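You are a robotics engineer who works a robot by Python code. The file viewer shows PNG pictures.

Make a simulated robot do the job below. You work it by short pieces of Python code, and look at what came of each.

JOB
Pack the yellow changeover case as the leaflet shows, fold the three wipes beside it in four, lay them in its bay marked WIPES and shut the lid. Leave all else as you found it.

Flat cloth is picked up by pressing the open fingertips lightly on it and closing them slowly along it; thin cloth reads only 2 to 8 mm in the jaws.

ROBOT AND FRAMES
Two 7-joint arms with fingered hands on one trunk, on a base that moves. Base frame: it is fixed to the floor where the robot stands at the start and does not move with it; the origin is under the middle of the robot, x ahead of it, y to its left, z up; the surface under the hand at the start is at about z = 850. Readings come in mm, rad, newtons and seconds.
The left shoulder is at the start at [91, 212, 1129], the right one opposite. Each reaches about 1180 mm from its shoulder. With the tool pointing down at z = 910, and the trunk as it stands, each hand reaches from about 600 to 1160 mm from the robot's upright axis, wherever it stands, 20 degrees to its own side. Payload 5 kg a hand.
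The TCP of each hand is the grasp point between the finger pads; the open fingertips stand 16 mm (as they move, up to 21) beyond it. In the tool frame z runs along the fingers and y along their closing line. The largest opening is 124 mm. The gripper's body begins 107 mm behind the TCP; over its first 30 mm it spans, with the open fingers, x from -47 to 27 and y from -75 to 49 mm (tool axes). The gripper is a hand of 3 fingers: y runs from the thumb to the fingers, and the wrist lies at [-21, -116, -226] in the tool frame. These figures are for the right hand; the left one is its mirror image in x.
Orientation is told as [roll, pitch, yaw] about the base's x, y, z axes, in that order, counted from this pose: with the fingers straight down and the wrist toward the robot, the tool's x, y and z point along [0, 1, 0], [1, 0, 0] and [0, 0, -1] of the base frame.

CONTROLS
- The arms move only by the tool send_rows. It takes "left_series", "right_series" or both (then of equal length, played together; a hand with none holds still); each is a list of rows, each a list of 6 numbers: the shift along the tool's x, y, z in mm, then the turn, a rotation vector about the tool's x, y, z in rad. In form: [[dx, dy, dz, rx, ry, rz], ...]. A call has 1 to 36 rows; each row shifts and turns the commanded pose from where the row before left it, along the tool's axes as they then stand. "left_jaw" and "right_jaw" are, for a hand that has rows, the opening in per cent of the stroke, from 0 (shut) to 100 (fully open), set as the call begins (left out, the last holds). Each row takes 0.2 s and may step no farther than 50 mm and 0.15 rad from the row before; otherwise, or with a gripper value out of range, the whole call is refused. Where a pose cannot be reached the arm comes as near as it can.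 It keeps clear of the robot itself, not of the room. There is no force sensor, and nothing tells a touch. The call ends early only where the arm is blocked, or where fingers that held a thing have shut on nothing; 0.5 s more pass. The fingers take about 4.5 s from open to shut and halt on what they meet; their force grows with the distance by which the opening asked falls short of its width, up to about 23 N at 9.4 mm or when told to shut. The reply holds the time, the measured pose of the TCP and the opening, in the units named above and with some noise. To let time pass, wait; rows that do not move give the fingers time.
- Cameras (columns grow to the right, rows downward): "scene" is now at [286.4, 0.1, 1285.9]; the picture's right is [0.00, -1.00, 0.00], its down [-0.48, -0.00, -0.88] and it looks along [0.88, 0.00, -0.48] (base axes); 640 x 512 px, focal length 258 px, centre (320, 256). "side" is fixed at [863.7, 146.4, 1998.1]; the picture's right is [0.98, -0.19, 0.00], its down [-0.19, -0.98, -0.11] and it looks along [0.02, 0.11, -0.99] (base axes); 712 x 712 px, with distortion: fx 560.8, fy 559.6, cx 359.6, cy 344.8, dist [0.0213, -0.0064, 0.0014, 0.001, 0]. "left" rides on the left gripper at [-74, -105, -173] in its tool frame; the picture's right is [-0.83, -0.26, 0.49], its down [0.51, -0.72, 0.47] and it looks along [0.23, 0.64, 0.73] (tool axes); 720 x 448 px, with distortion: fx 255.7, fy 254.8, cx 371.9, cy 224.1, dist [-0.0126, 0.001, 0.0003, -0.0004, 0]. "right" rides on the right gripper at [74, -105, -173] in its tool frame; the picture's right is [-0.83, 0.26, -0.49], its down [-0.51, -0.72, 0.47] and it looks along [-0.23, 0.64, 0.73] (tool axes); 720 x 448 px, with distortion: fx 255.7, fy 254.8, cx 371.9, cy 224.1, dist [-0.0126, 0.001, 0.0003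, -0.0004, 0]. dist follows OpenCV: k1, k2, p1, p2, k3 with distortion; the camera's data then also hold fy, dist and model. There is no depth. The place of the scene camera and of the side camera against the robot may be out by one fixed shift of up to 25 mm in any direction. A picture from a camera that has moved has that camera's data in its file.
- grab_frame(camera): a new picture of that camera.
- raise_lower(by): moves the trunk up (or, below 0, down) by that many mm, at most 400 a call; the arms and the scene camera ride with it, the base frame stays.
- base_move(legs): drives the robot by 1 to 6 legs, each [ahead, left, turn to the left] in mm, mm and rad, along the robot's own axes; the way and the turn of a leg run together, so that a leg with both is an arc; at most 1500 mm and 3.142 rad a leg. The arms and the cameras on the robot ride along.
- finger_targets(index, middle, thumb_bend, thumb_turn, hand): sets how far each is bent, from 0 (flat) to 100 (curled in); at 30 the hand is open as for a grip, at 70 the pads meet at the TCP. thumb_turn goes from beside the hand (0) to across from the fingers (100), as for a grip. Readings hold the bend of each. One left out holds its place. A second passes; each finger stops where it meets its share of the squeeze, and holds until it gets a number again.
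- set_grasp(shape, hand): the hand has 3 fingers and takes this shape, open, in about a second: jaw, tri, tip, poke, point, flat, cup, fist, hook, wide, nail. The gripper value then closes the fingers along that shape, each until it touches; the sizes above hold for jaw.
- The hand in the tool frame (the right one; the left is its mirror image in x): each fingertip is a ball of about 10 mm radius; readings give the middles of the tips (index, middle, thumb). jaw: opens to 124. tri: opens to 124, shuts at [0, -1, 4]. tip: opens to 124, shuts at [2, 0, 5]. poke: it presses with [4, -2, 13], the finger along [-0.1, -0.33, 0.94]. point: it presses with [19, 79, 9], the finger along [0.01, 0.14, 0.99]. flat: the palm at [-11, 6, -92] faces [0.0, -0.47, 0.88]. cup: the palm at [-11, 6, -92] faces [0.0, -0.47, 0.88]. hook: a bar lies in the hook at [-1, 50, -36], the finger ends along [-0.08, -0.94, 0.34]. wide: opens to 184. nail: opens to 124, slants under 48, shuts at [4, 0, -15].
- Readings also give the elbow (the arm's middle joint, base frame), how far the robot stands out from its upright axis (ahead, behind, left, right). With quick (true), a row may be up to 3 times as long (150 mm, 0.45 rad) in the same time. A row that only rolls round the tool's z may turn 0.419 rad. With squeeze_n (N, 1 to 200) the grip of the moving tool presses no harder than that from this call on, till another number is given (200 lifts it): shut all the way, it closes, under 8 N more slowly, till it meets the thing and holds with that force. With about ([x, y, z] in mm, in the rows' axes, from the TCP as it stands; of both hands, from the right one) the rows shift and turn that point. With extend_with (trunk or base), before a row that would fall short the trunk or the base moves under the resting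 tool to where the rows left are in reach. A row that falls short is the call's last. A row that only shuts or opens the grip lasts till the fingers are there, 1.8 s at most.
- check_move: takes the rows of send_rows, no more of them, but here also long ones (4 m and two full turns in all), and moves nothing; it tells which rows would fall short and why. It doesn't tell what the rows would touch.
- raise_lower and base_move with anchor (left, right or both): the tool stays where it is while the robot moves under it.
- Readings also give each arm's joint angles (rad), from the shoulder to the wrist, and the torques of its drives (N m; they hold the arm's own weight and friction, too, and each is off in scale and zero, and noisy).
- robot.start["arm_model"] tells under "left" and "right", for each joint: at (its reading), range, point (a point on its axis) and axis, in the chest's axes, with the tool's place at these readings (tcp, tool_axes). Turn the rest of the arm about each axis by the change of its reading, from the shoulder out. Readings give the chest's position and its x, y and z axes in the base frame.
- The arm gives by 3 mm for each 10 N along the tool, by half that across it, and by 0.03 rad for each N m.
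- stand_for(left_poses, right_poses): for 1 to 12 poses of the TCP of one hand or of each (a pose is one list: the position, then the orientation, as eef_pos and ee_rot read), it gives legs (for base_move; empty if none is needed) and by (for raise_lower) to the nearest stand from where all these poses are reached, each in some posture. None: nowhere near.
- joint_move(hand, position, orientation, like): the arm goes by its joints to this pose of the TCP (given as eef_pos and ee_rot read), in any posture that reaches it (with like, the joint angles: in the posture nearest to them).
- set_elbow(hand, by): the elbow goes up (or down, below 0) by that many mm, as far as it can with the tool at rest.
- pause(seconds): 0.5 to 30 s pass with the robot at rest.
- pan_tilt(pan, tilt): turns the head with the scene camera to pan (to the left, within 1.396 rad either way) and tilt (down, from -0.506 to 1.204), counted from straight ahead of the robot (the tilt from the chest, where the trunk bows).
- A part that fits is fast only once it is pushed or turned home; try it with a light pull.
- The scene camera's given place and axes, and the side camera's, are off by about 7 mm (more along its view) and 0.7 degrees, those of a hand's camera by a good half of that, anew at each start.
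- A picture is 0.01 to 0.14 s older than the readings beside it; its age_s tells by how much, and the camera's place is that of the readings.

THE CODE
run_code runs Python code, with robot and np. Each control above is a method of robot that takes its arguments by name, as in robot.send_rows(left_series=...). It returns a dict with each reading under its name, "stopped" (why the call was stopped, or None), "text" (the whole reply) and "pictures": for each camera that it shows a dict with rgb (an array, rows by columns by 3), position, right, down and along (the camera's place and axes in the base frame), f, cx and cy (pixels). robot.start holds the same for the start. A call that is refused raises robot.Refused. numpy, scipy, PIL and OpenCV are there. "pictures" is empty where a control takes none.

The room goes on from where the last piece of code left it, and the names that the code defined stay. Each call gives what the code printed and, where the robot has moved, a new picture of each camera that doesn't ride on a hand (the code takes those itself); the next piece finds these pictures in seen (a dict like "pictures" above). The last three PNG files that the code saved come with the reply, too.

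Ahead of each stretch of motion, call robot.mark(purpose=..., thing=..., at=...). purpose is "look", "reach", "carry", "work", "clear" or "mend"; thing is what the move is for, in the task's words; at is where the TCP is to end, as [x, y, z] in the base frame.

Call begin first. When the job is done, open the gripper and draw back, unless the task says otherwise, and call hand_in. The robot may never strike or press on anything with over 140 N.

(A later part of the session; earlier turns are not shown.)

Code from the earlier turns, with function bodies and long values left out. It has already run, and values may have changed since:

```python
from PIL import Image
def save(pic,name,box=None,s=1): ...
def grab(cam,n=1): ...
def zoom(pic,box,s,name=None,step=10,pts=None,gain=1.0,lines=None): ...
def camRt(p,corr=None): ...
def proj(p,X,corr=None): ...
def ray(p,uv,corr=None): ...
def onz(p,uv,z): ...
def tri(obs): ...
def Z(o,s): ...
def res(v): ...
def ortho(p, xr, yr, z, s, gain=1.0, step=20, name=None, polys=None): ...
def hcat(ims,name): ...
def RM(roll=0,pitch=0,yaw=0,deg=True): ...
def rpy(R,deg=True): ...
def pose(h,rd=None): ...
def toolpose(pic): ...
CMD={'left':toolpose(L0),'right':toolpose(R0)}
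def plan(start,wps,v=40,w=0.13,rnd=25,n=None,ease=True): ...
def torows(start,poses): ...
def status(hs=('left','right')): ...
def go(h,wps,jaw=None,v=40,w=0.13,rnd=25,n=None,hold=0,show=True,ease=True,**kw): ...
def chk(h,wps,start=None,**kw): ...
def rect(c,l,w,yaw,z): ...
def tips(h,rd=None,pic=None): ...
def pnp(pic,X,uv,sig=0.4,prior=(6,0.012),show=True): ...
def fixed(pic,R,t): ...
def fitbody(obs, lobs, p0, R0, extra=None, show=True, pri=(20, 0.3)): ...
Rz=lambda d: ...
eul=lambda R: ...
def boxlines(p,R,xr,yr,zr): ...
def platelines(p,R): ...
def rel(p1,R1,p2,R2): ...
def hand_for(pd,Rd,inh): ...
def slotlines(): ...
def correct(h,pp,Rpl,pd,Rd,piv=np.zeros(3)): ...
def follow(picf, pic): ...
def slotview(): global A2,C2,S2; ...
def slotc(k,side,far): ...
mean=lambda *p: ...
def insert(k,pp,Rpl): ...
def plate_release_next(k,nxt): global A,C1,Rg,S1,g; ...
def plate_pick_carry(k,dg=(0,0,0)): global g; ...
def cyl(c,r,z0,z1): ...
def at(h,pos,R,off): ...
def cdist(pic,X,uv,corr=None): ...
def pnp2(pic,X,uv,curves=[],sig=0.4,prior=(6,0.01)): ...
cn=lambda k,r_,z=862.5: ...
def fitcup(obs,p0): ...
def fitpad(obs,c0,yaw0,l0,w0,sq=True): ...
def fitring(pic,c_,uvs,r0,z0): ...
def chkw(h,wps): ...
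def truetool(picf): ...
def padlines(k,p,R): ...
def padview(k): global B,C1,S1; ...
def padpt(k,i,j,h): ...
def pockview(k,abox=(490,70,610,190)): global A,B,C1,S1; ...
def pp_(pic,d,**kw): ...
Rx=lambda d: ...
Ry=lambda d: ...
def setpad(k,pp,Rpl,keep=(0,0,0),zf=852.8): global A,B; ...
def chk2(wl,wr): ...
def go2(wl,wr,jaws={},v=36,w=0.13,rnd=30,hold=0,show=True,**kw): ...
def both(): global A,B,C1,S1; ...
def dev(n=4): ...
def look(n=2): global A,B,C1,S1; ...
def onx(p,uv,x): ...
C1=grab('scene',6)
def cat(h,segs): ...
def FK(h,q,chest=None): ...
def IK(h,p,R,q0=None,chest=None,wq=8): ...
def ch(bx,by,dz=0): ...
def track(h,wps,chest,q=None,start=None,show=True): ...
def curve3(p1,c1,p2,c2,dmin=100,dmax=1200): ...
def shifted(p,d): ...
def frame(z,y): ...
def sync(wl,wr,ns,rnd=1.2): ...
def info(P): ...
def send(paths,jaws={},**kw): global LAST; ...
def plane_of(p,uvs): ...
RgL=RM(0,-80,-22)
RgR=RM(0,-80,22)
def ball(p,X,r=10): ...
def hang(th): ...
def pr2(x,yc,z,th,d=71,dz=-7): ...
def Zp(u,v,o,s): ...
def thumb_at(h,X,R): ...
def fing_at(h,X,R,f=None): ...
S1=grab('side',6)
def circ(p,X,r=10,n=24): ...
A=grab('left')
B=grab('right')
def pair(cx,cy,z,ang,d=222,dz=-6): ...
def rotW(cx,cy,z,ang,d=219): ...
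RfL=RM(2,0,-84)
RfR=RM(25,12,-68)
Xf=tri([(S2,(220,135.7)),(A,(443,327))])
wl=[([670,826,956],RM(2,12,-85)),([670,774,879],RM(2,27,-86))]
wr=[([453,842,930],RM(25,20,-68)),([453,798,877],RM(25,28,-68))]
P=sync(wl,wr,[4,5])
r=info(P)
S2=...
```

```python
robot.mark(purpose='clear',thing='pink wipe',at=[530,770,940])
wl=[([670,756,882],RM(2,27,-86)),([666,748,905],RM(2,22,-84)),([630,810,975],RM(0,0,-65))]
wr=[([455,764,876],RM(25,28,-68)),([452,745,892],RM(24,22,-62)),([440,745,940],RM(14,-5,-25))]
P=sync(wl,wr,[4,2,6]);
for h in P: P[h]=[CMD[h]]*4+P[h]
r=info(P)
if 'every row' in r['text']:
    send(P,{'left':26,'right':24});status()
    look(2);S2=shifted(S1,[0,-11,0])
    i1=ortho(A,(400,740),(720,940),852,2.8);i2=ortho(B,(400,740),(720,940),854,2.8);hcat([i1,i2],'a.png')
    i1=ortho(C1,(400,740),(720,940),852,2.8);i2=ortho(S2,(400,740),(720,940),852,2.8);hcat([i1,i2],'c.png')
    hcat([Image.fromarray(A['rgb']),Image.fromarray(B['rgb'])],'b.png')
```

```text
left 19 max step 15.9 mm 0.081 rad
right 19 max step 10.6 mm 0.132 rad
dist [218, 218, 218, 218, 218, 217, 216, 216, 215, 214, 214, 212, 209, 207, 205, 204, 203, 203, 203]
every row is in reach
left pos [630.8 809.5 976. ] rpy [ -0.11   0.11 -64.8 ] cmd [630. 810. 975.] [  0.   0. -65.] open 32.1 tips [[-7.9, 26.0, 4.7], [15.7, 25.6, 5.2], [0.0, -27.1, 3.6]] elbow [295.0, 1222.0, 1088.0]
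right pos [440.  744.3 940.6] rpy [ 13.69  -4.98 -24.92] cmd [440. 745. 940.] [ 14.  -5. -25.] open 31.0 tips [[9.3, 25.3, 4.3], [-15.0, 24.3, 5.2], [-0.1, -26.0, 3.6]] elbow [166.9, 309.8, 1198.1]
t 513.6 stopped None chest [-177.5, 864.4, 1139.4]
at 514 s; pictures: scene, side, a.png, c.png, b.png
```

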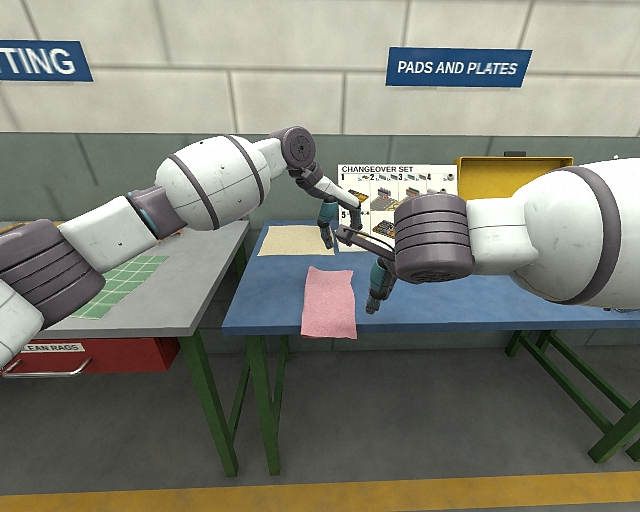

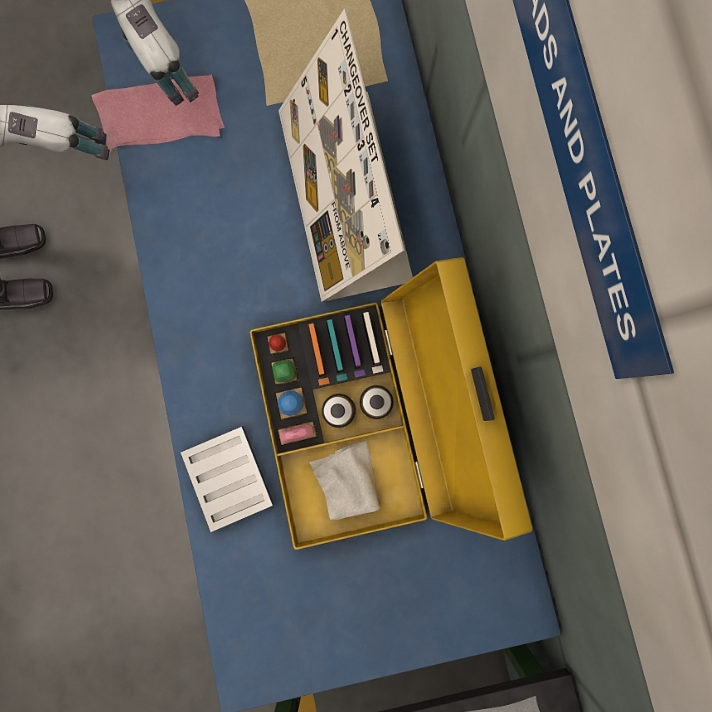

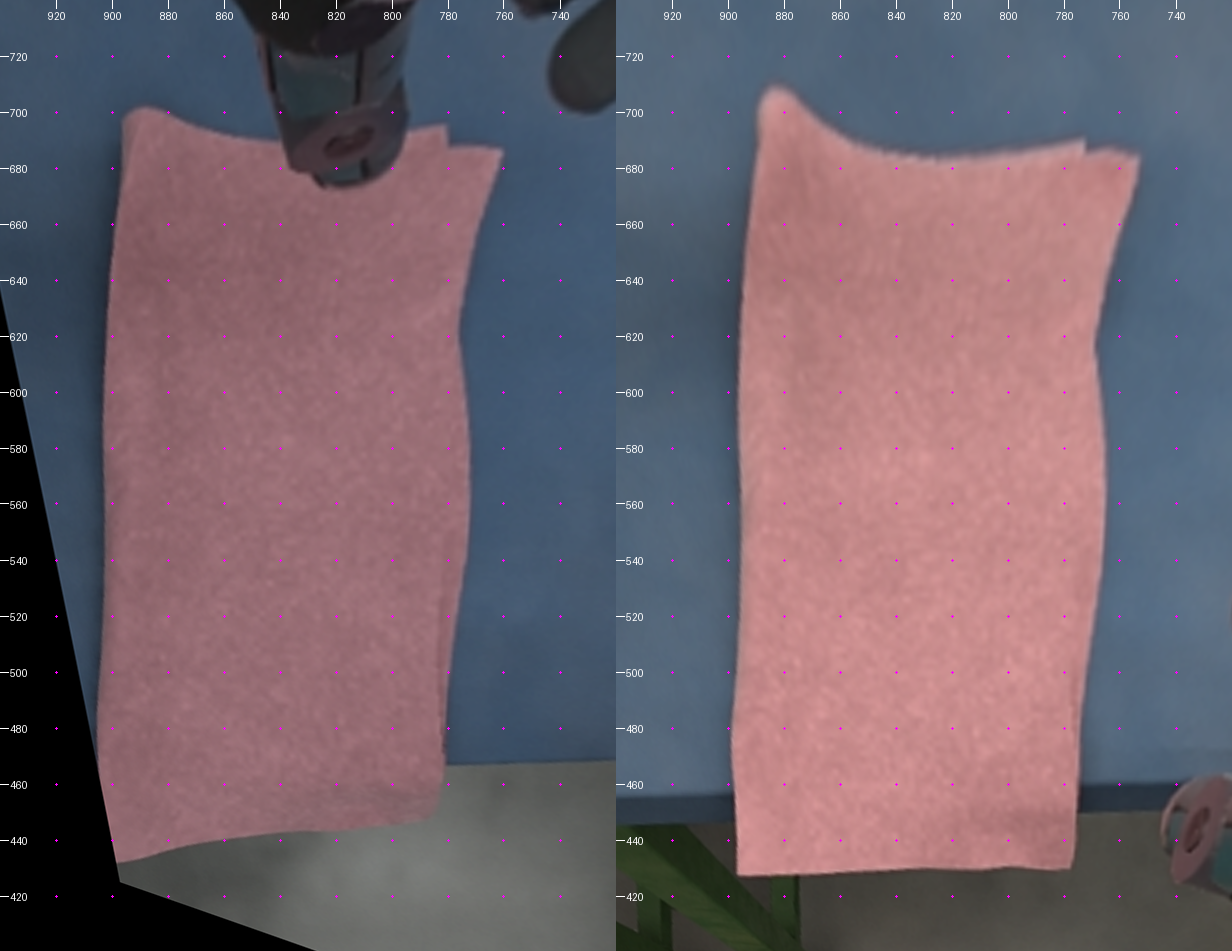

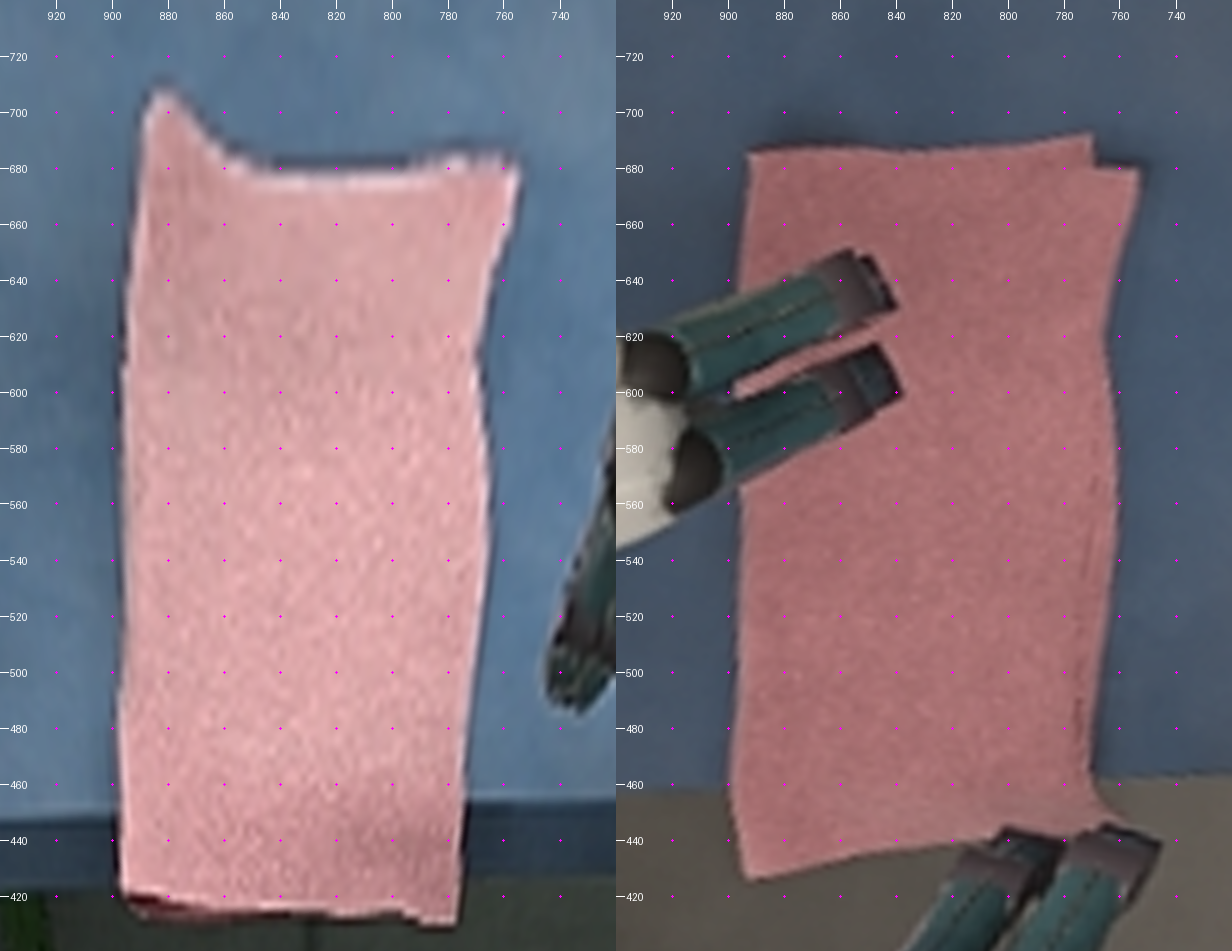

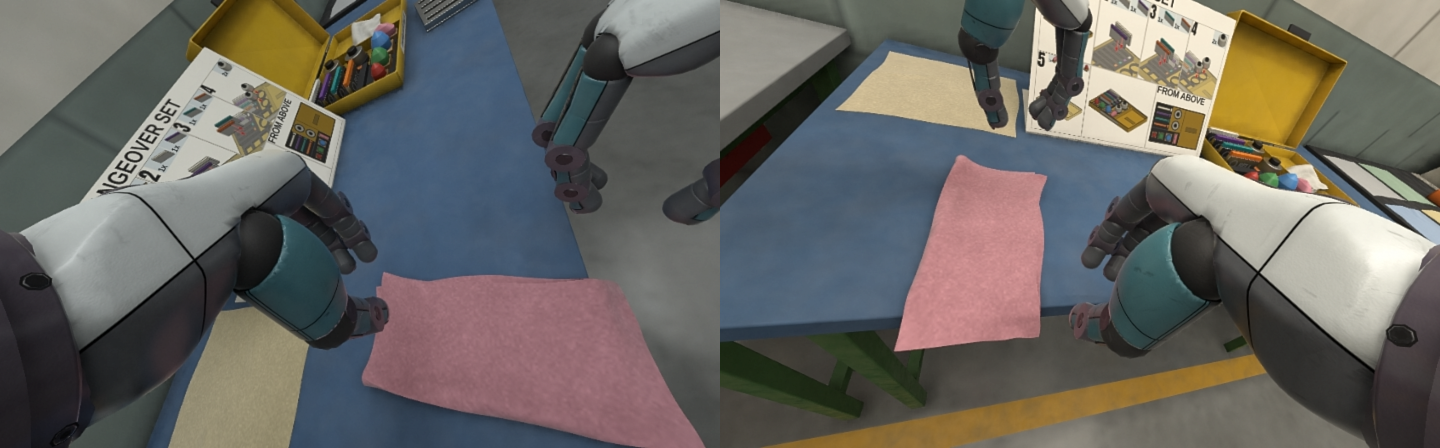

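```python
PgL=np.array([450,873,847.]);PgR=np.array([453,801,850.])
robot.mark(purpose='reach',thing='pink wipe, short end for the second fold',at=((PgL+PgR)/2).tolist())
wl=[([450,935,930],RM(0,-45,-30)),(PgL-RgL[:,2]*50,RgL)]
wr=[([422,755,915],RM(0,-45,26)),(PgR-RgR[:,2]*48,RgR)]
P=sync(wl+[(PgL,RgL)],wr+[(PgR,RgR)],[9,6,3]);r=info(P)
if 'every row' in r['text']:
    send(sync(wl,wr,[9,6]),{'left':58,'right':55});status()
    look(3);S2=shifted(S1,[0,-11,0])
    hcat([zoom(A,(320,220,520,370),3.6,step=20,gain=1.3),zoom(B,(220,220,420,370),3.6,step=20,gain=1.3)],'a.png')
    i1=zoom(S1,(60,70,150,170),8,step=10,gain=1.2);i2=zoom(C1,(290,305,370,365),9,step=10);hcat([i1,i2],'c.png')
```

```text
left 21 max step 24.9 mm 0.109 rad
right 21 max step 14.2 mm 0.117 rad
dist [201, 193, 184, 175, 169, 165, 164, 166, 171, 176, 174, 164, 151, 139, 127, 115, 104, 92, 81, 74, 72]
every row is in reach
left pos [405.4 891.1 856.2] rpy [  0.4  -79.93 -22.29] cmd [404.35 891.45 855.68] [  0. -80. -22.] open 70.0 tips [[-7.9, 46.3, 4.8], [15.6, 46.2, 4.4], [-0.4, -45.5, 3.2]] elbow [-206.9, 1158.0, 657.9]
right pos [409.4 783.2 858.6] rpy [ -1.09 -79.93  23.32] cmd [409.17 783.29 858.34] [  0. -80.  22.] open 67.1 tips [[9.0, 42.3, 4.5], [-16.0, 42.7, 5.3], [0.3, -44.8, 3.1]] elbow [112.8, 286.0, 987.0]
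t 518.7 stopped None chest [-177.4, 864.5, 1139.5]
at 519 s; pictures: scene, side, a.png, c.png
```

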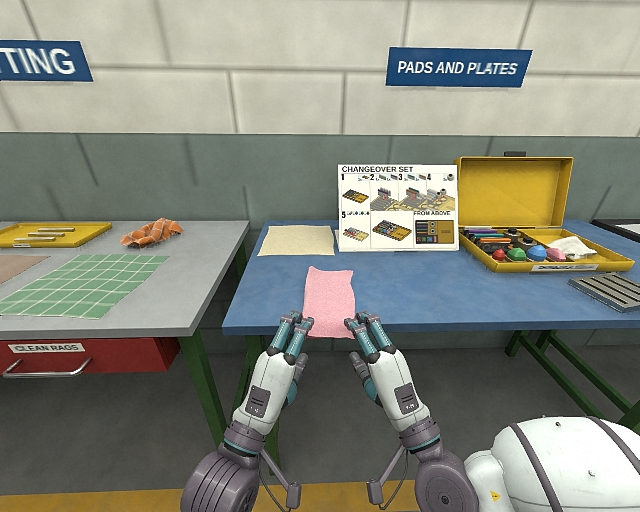

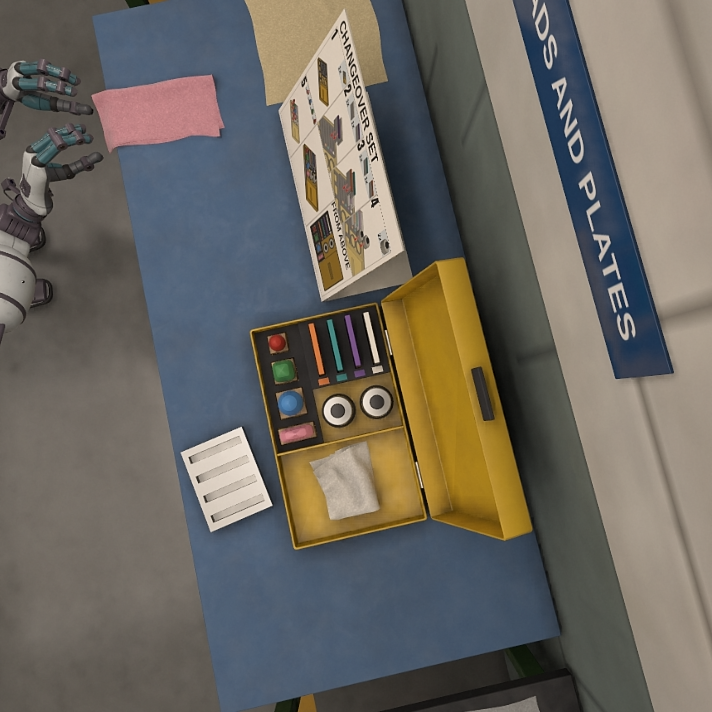

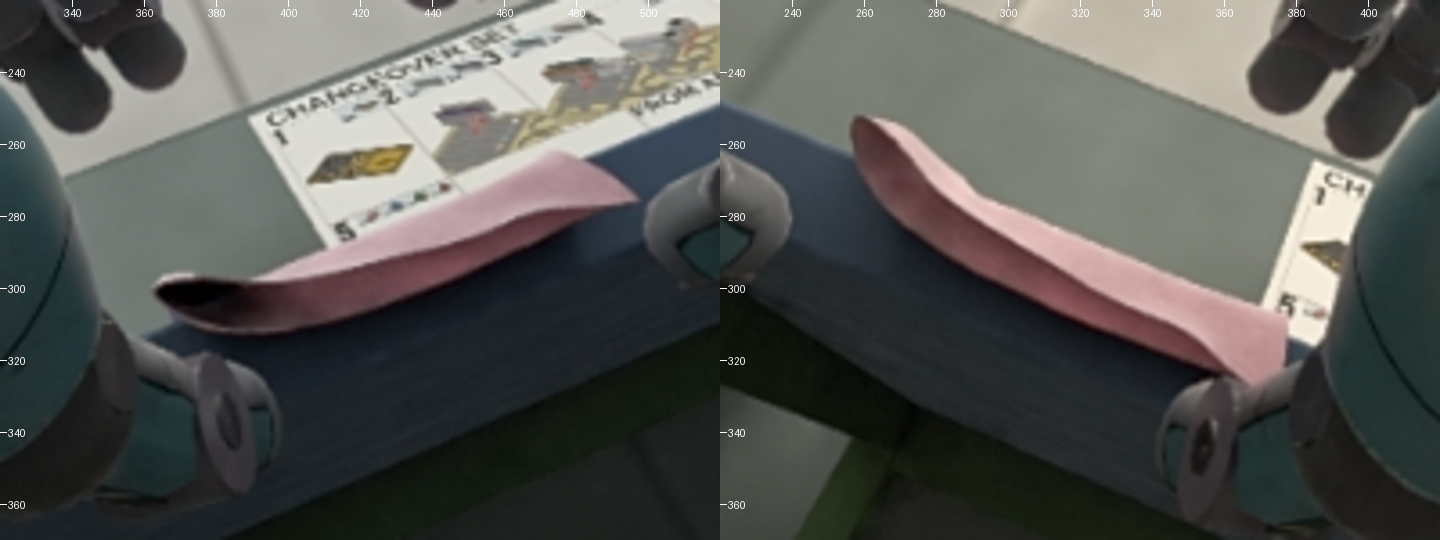

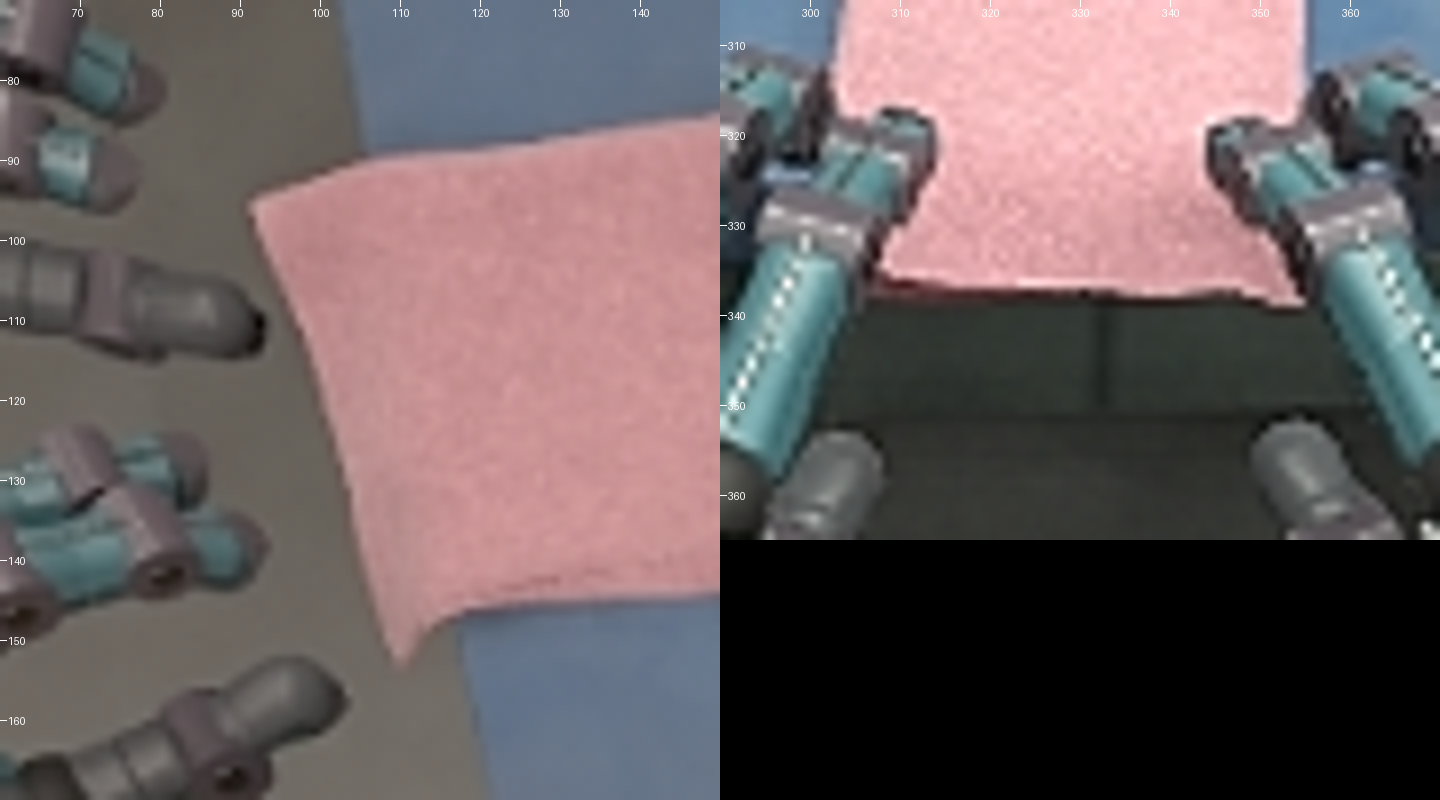

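```python
for x in (436,442,448):
    print(x,'A',[onx(A,u,x).round(0).tolist() for u in [(375,310),(390,312.5),(410,310),(440,299)]],'B',[onx(B,u,x).round(0).tolist() for u in [(300,299),(325,311.5),(345,319.5),(366,327)]])
for x in (436,442,448): print(x,'scene',[onx(C1,u,x).round(0).tolist() for u in [(310,338.5),(330,338.3),(345,338.3),(354,339.3)]])
print('top edge',onx(A,(362,311),457.5),onx(B,(384,317),461),'bottom',onx(A,(420,315.5),458),onx(B,(320,318),460))
print(tips('left',pic=A),tips('right',pic=B))
```

```text
436 A [[436.0, 895.0, 835.0], [436.0, 884.0, 828.0], [436.0, 867.0, 823.0], [436.0, 838.0, 822.0]] B [[436.0, 840.0, 831.0], [436.0, 816.0, 829.0], [436.0, 797.0, 829.0], [436.0, 778.0, 830.0]]
442 A [[442.0, 895.0, 836.0], [442.0, 884.0, 829.0], [442.0, 866.0, 825.0], [442.0, 837.0, 823.0]] B [[442.0, 842.0, 832.0], [442.0, 816.0, 830.0], [442.0, 797.0, 830.0], [442.0, 778.0, 831.0]]
448 A [[448.0, 895.0, 838.0], [448.0, 883.0, 830.0], [448.0, 865.0, 826.0], [448.0, 835.0, 824.0]] B [[448.0, 843.0, 833.0], [448.0, 817.0, 831.0], [448.0, 798.0, 831.0], [448.0, 778.0, 832.0]]
436 scene [[436.0, 878.0, 825.0], [436.0, 833.0, 826.0], [436.0, 799.0, 826.0], [436.0, 779.0, 823.0]]
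442 scene [[442.0, 878.0, 819.0], [442.0, 832.0, 820.0], [442.0, 798.0, 820.0], [442.0, 777.0, 817.0]]
448 scene [[448.0, 878.0, 812.0], [448.0, 832.0, 813.0], [448.0, 797.0, 814.0], [448.0, 776.0, 811.0]]
top edge [457.5  907.67 843.63] [461.   765.   848.95] bottom [458.   857.65 819.3 ] [460.   821.01 826.12]
[[415.   878.17 899.63]
 [423.41 900.12 899.7 ]
 [401.39 892.14 809.6 ]] [[417.73 795.64 899.05]
 [427.96 772.81 899.33]
 [405.61 781.21 813.56]]
at 519 s; pictures: none, as the robot has not moved
```

```python
P=sync([([443.5,873,847],RgL)],[([446,800,850],RgR)],[3],rnd=0.8)
send(P)
A=grab('left');B=grab('right');print(toolpose(A)[0],toolpose(B)[0])
i1=zoom(A,(320,220,500,360),4,step=20,gain=1.4);i2=zoom(B,(240,220,420,360),4,step=20,gain=1.4);hcat([i1,i2],'a.png')
L=cat('left',[([([442.5,873,847],RgL)],5),([([439.5,873,850],RgL)],6),(None,3)])
Rr_=cat('right',[([([445,800,851],RgR)],5),([([442,800,856],RgR)],6),(None,3)])
send({'left':L,'right':Rr_},{'left':0,'right':0});status();print(dev(2))
look(1)
i1=zoom(A,(320,220,500,360),4,step=20,gain=1.4);i2=zoom(B,(240,220,420,360),4,step=20,gain=1.4);hcat([i1,i2],'b.png')
i1=zoom(S1,(60,70,150,170),8,step=10,gain=1.2);i2=zoom(C1,(290,305,370,365),9,step=10);hcat([i1,i2],'c.png')
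```

```text
[444.77 871.6  846.83] [446.3  798.51 850.11]
left pos [440.4 871.8 851. ] rpy [  0.11 -79.76 -22.12] cmd [439.5 873.  850. ] [  0. -80. -22.] open 0.0 tips [[-11.0, 4.7, 4.9], [16.0, 3.4, 4.4], [0.1, -13.2, 5.0]] elbow [-171.0, 1140.1, 653.0]
right pos [442.  800.1 855.8] rpy [ -1.03 -79.81  23.32] cmd [442. 800. 856.] [  0. -80.  22.] open 0.0 tips [[7.0, 6.6, 6.1], [-16.0, 6.9, 4.6], [-2.0, -8.3, 4.0]] elbow [134.1, 304.1, 983.0]
t 526.2 stopped None chest [-177.8, 864.4, 1139.5]
{'left': array([ 1.68, -1.36, -0.35]), 'right': array([ 0.91, -0.72, -0.12])}
at 528 s; pictures: scene, side, a.png, b.png, c.png
```

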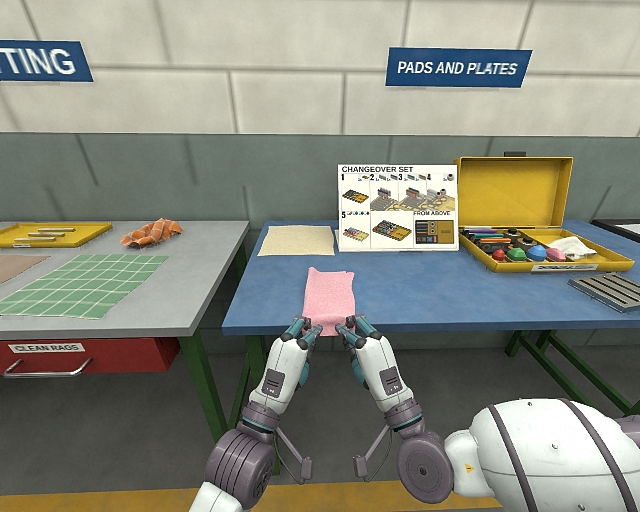

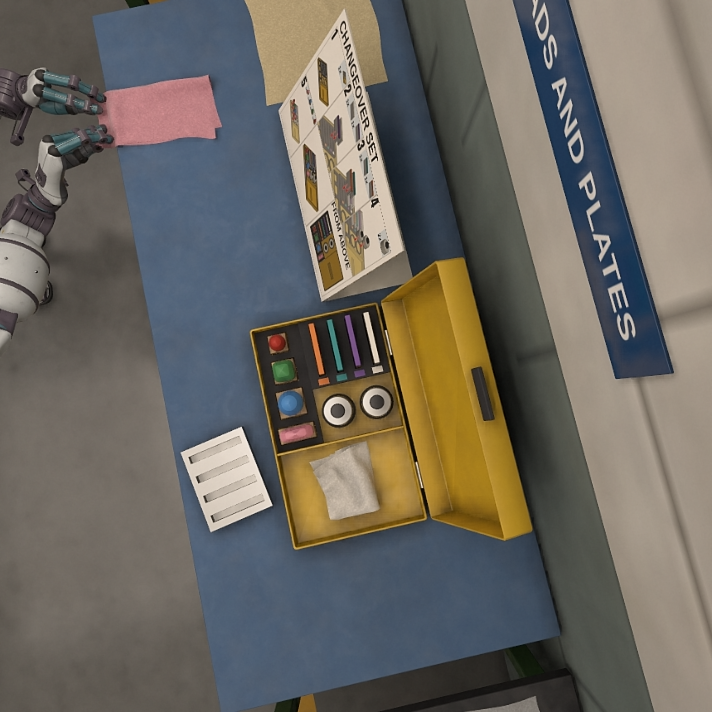

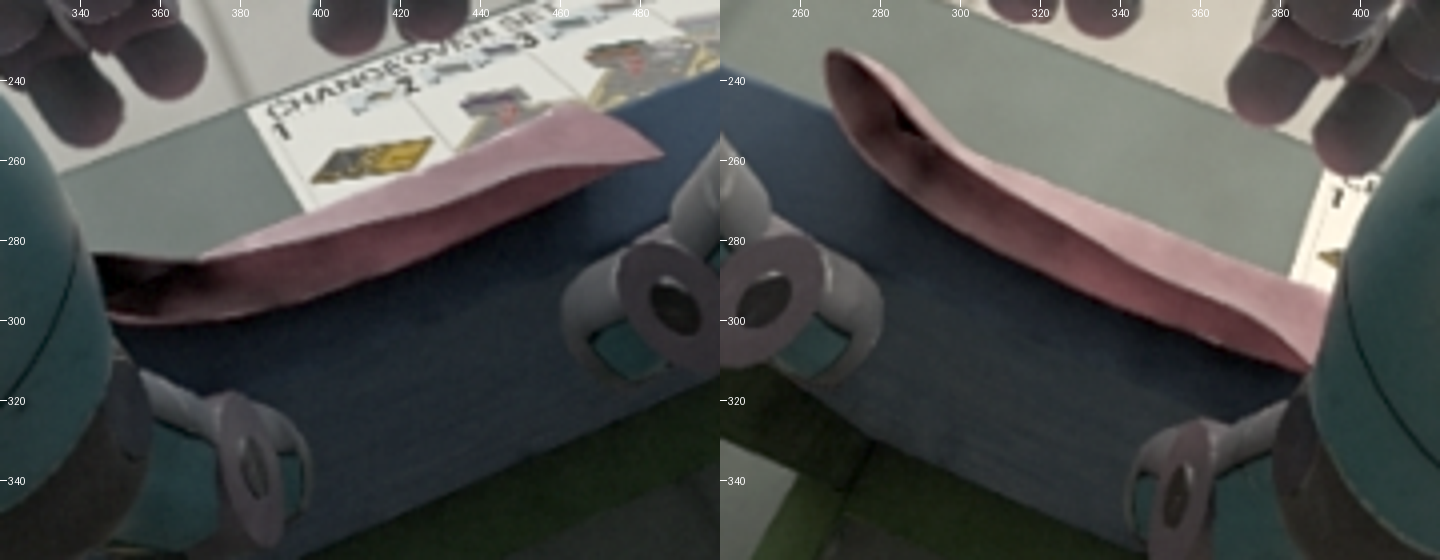

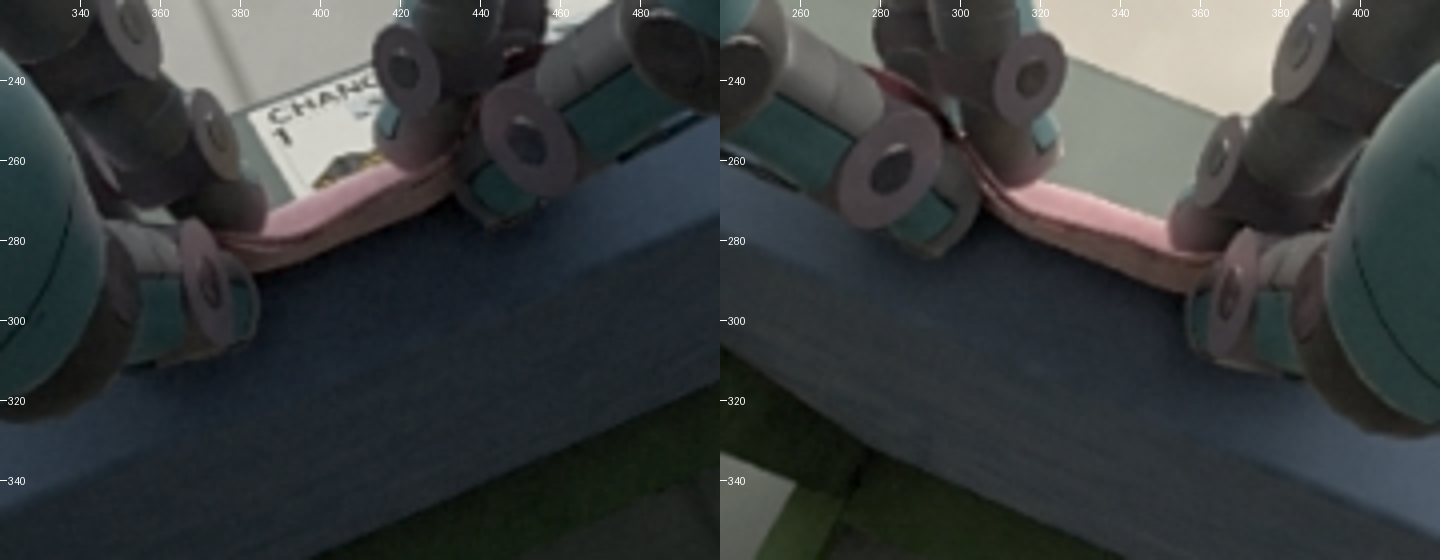

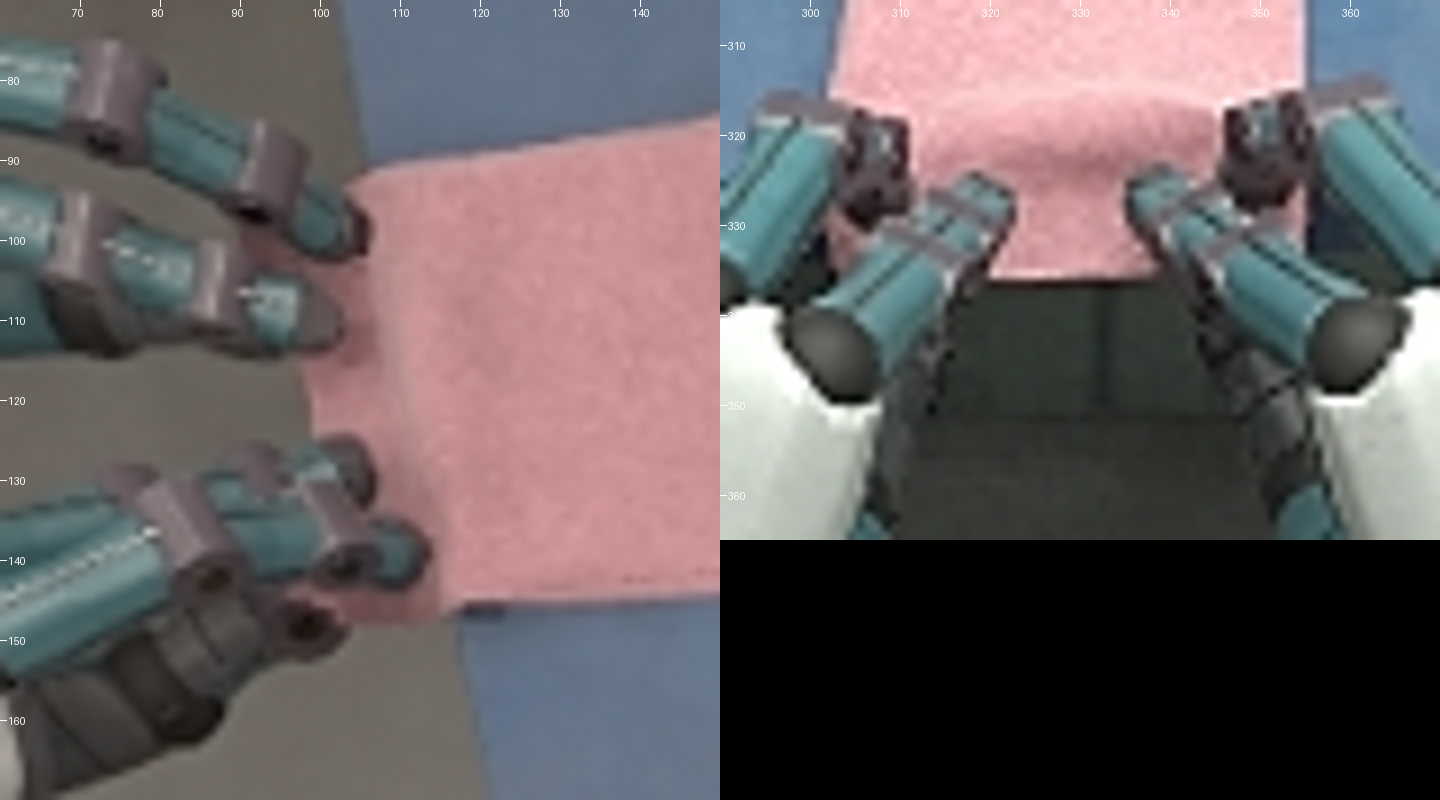

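```python
robot.mark(purpose='carry',thing='pink wipe',at=[565,843,1195])
Q=[pr2(440,836.5,888,6,d=73,dz=-6),pr2(505,838,1000,45,d=72,dz=-6),pr2(565,843,1195,70,d=72,dz=-3)]
P=sync([a for a,b in Q],[b for a,b in Q],[3,6,7]);r=info(P)
if 'every row' in r['text']:
    send(P);status()
    look(1)
    hcat([Image.fromarray(A['rgb']),Image.fromarray(B['rgb'])],'a.png')
    zoom(C1,(260,120,400,320),4.5,'c.png',step=20)
```

```text
left 19 max step 29.6 mm 0.113 rad
right 19 max step 29.2 mm 0.113 rad
dist [73, 73, 73, 73, 73, 72, 72, 72, 72, 72, 72, 72, 72, 72, 72, 72, 72, 72, 72]
every row is in reach
left pos [ 565.3  877.8 1194. ] rpy [-21.08 -10.71  -3.78] cmd [ 565.  879. 1192.] [-20.99 -10.69  -3.8 ] open 0.0 tips [[-11.0, 4.7, 4.9], [15.1, 2.0, 3.1], [0.1, -11.4, 3.1]] elbow [289.1, 1177.9, 993.0]
right pos [ 565.   807.4 1195.7] rpy [ 21.08 -10.89   3.78] cmd [ 565.  807. 1195.] [ 20.99 -10.69   3.8 ] open 0.0 tips [[11.3, 3.2, 4.3], [-15.2, 5.0, 3.7], [-1.2, -8.6, 3.7]] elbow [167.1, 343.1, 1290.1]
t 532.3 stopped None chest [-177.8, 864.4, 1139.1]
at 534 s; pictures: scene, side, a.png, c.png
```

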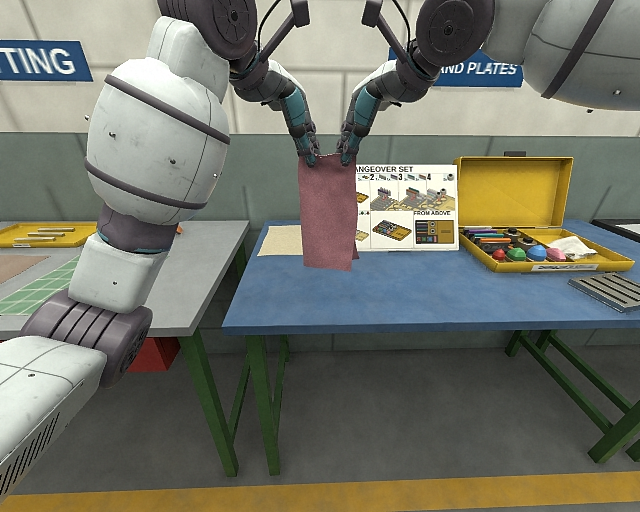

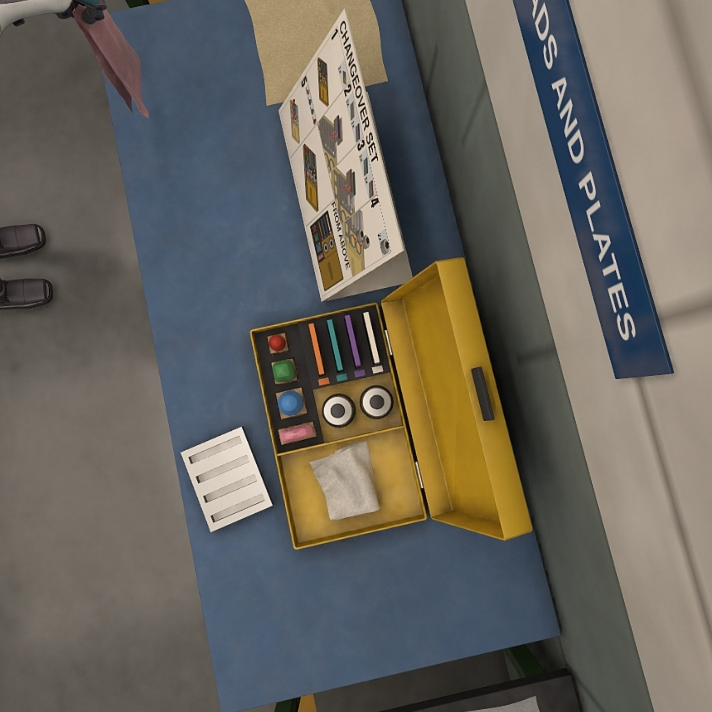

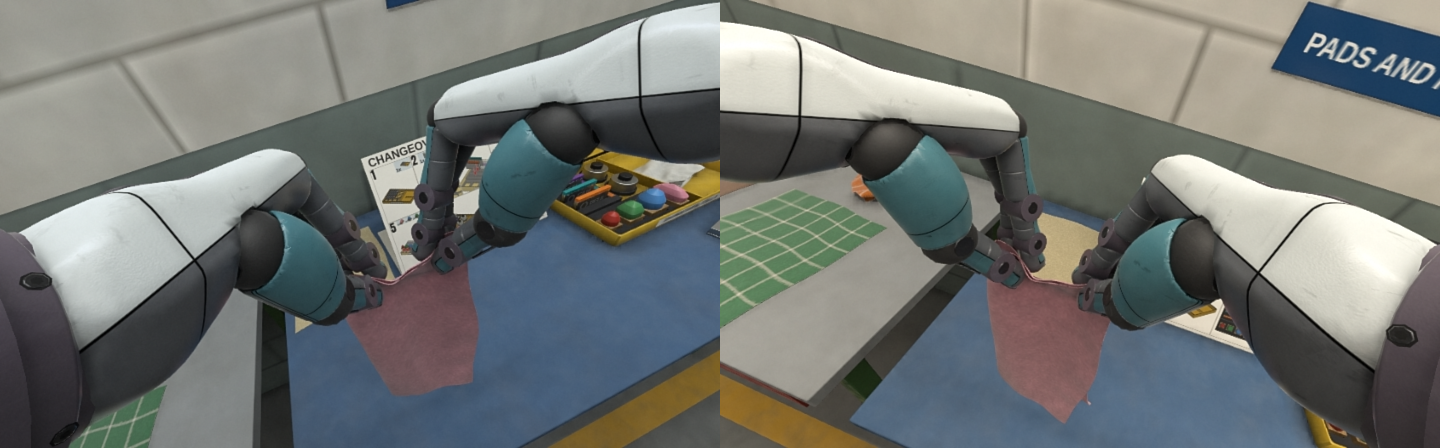

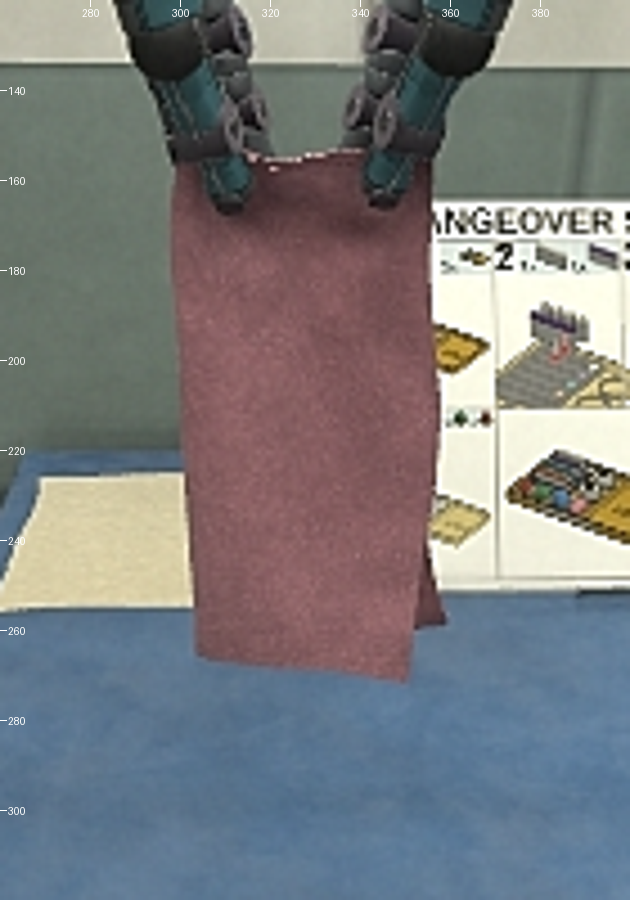

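```python
robot.mark(purpose='carry',thing='pink wipe',at=[737,-8,1195])
LAST=robot.base_move(legs=[[180,-851,0.006]])
print(LAST['stopped'],LAST['robot x, y, heading'])
for h in ('left','right'): CMD[h]=toolpose(grab(h,3))
status()
look(3)
hcat([Image.fromarray(A['rgb']),Image.fromarray(B['rgb'])],'a.png')
i1=zoom(C1,(240,130,400,340),4,step=20);i2=zoom(S1,(220,400,440,600),4,step=20);hcat([i1,i2],'c.png')
```

```text
None [-72.2, 13.6, 0.014]
left pos [ 747.7   37.2 1192.9] rpy [-21.2  -10.77  -3.09] cmd [ 747.97   36.73 1192.11] [-21.14 -10.75  -3.17] open 0.0 tips [[-11.0, 4.7, 4.9], [15.1, 2.0, 3.1], [0.1, -11.4, 3.1]] elbow [467.1, 332.8, 991.9]
right pos [ 748.   -33.3 1195.7] rpy [ 21.08 -10.89   4.47] cmd [ 748.07  -33.55 1195.05] [ 21.16 -10.92   4.49] open 0.0 tips [[11.3, 3.2, 4.3], [-15.4, 4.1, 4.6], [-0.9, -10.5, 4.3]] elbow [355.1, -503.0, 1290.1]
t 541.7 stopped None chest [4.2, 14.7, 1139.3]
at 543 s; pictures: scene, side, a.png, c.png
```

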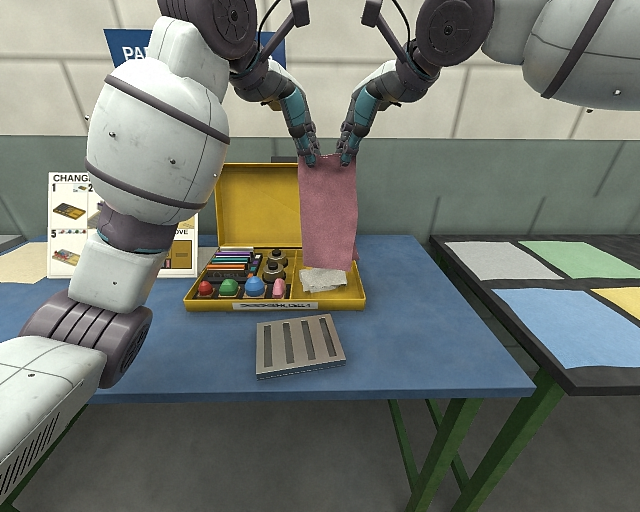

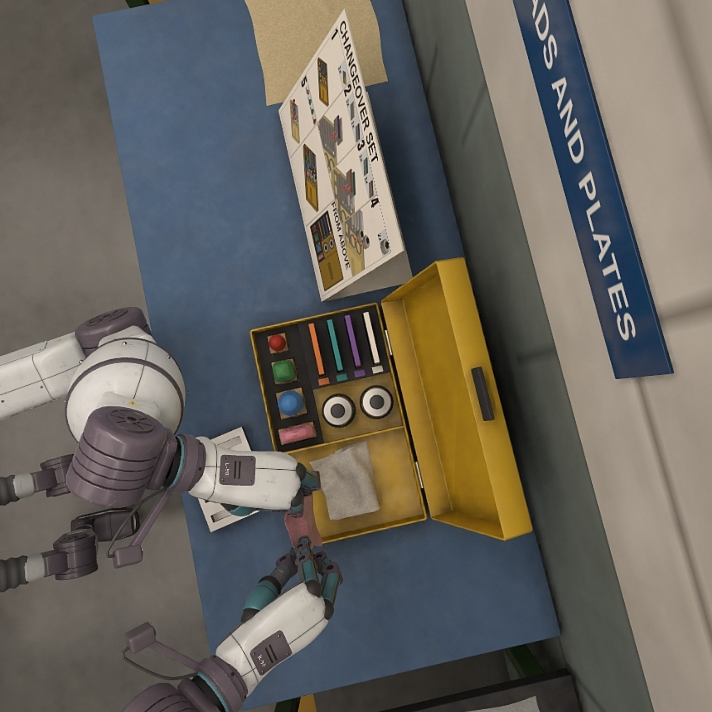

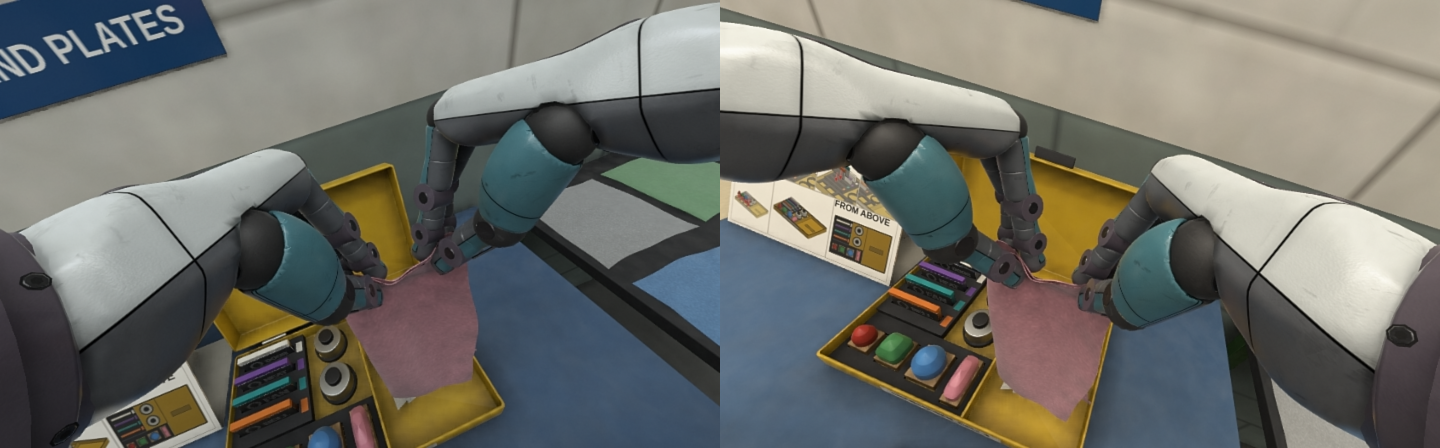

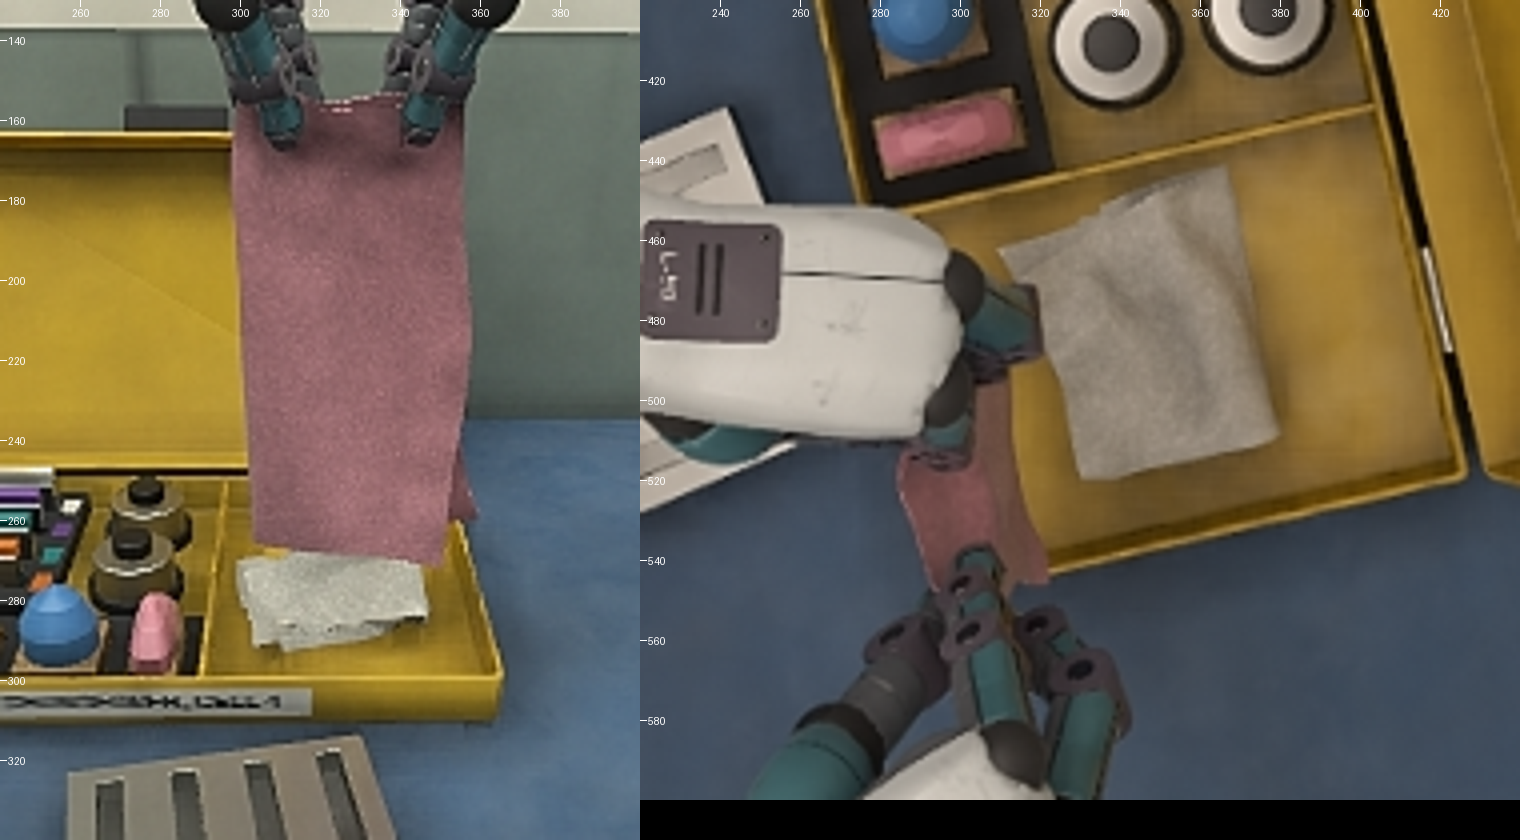

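```python
rim=np.array([[677.5,334,880.8],[690,-94,880.8],[946,-87,880.8],[934,342,880.8],[677.5,334,880.8]])
div=np.array([[684.7,85,880.8],[941,92,880.8]])
def dens(P,n=12): return np.vstack([np.linspace(a,b,n) for a,b in zip(P[:-1],P[1:])])
i1=zoom(A,(220,300,520,448),2.4,step=20,lines=[proj(A,dens(rim)),proj(A,dens(div))],gain=1.2)
i2=zoom(B,(90,270,410,448),2.3,step=20,lines=[proj(B,dens(rim)),proj(B,dens(div))],gain=1.2);hcat([i1,i2],'a.png')
zoom(C1,(175,235,375,320),7,'b.png',step=20,lines=[proj(C1,dens(rim)),proj(C1,dens(div))])
print('front layer right corner',tri([(C1,(350.5,271.5)),(A,(473,382)),(B,(343,423))]))
print('crease corner',tri([(C1,(303.5,265.5)),(A,(393,394)),(B,(284,384))]))
print('back layer right corner',tri([(C1,(359.5,259.5)),(S1,(322.5,545.5))]),tri([(C1,(359.5,259.5)),(B,(369,405))]))
```

```text
front layer right corner [717.09 -53.56 939.7 ]
crease corner [736.78  51.93 937.57]
back layer right corner [749.25 -82.08 956.37] [743.51 -79.63 959.64]
at 543 s; pictures: a.png, b.png
```

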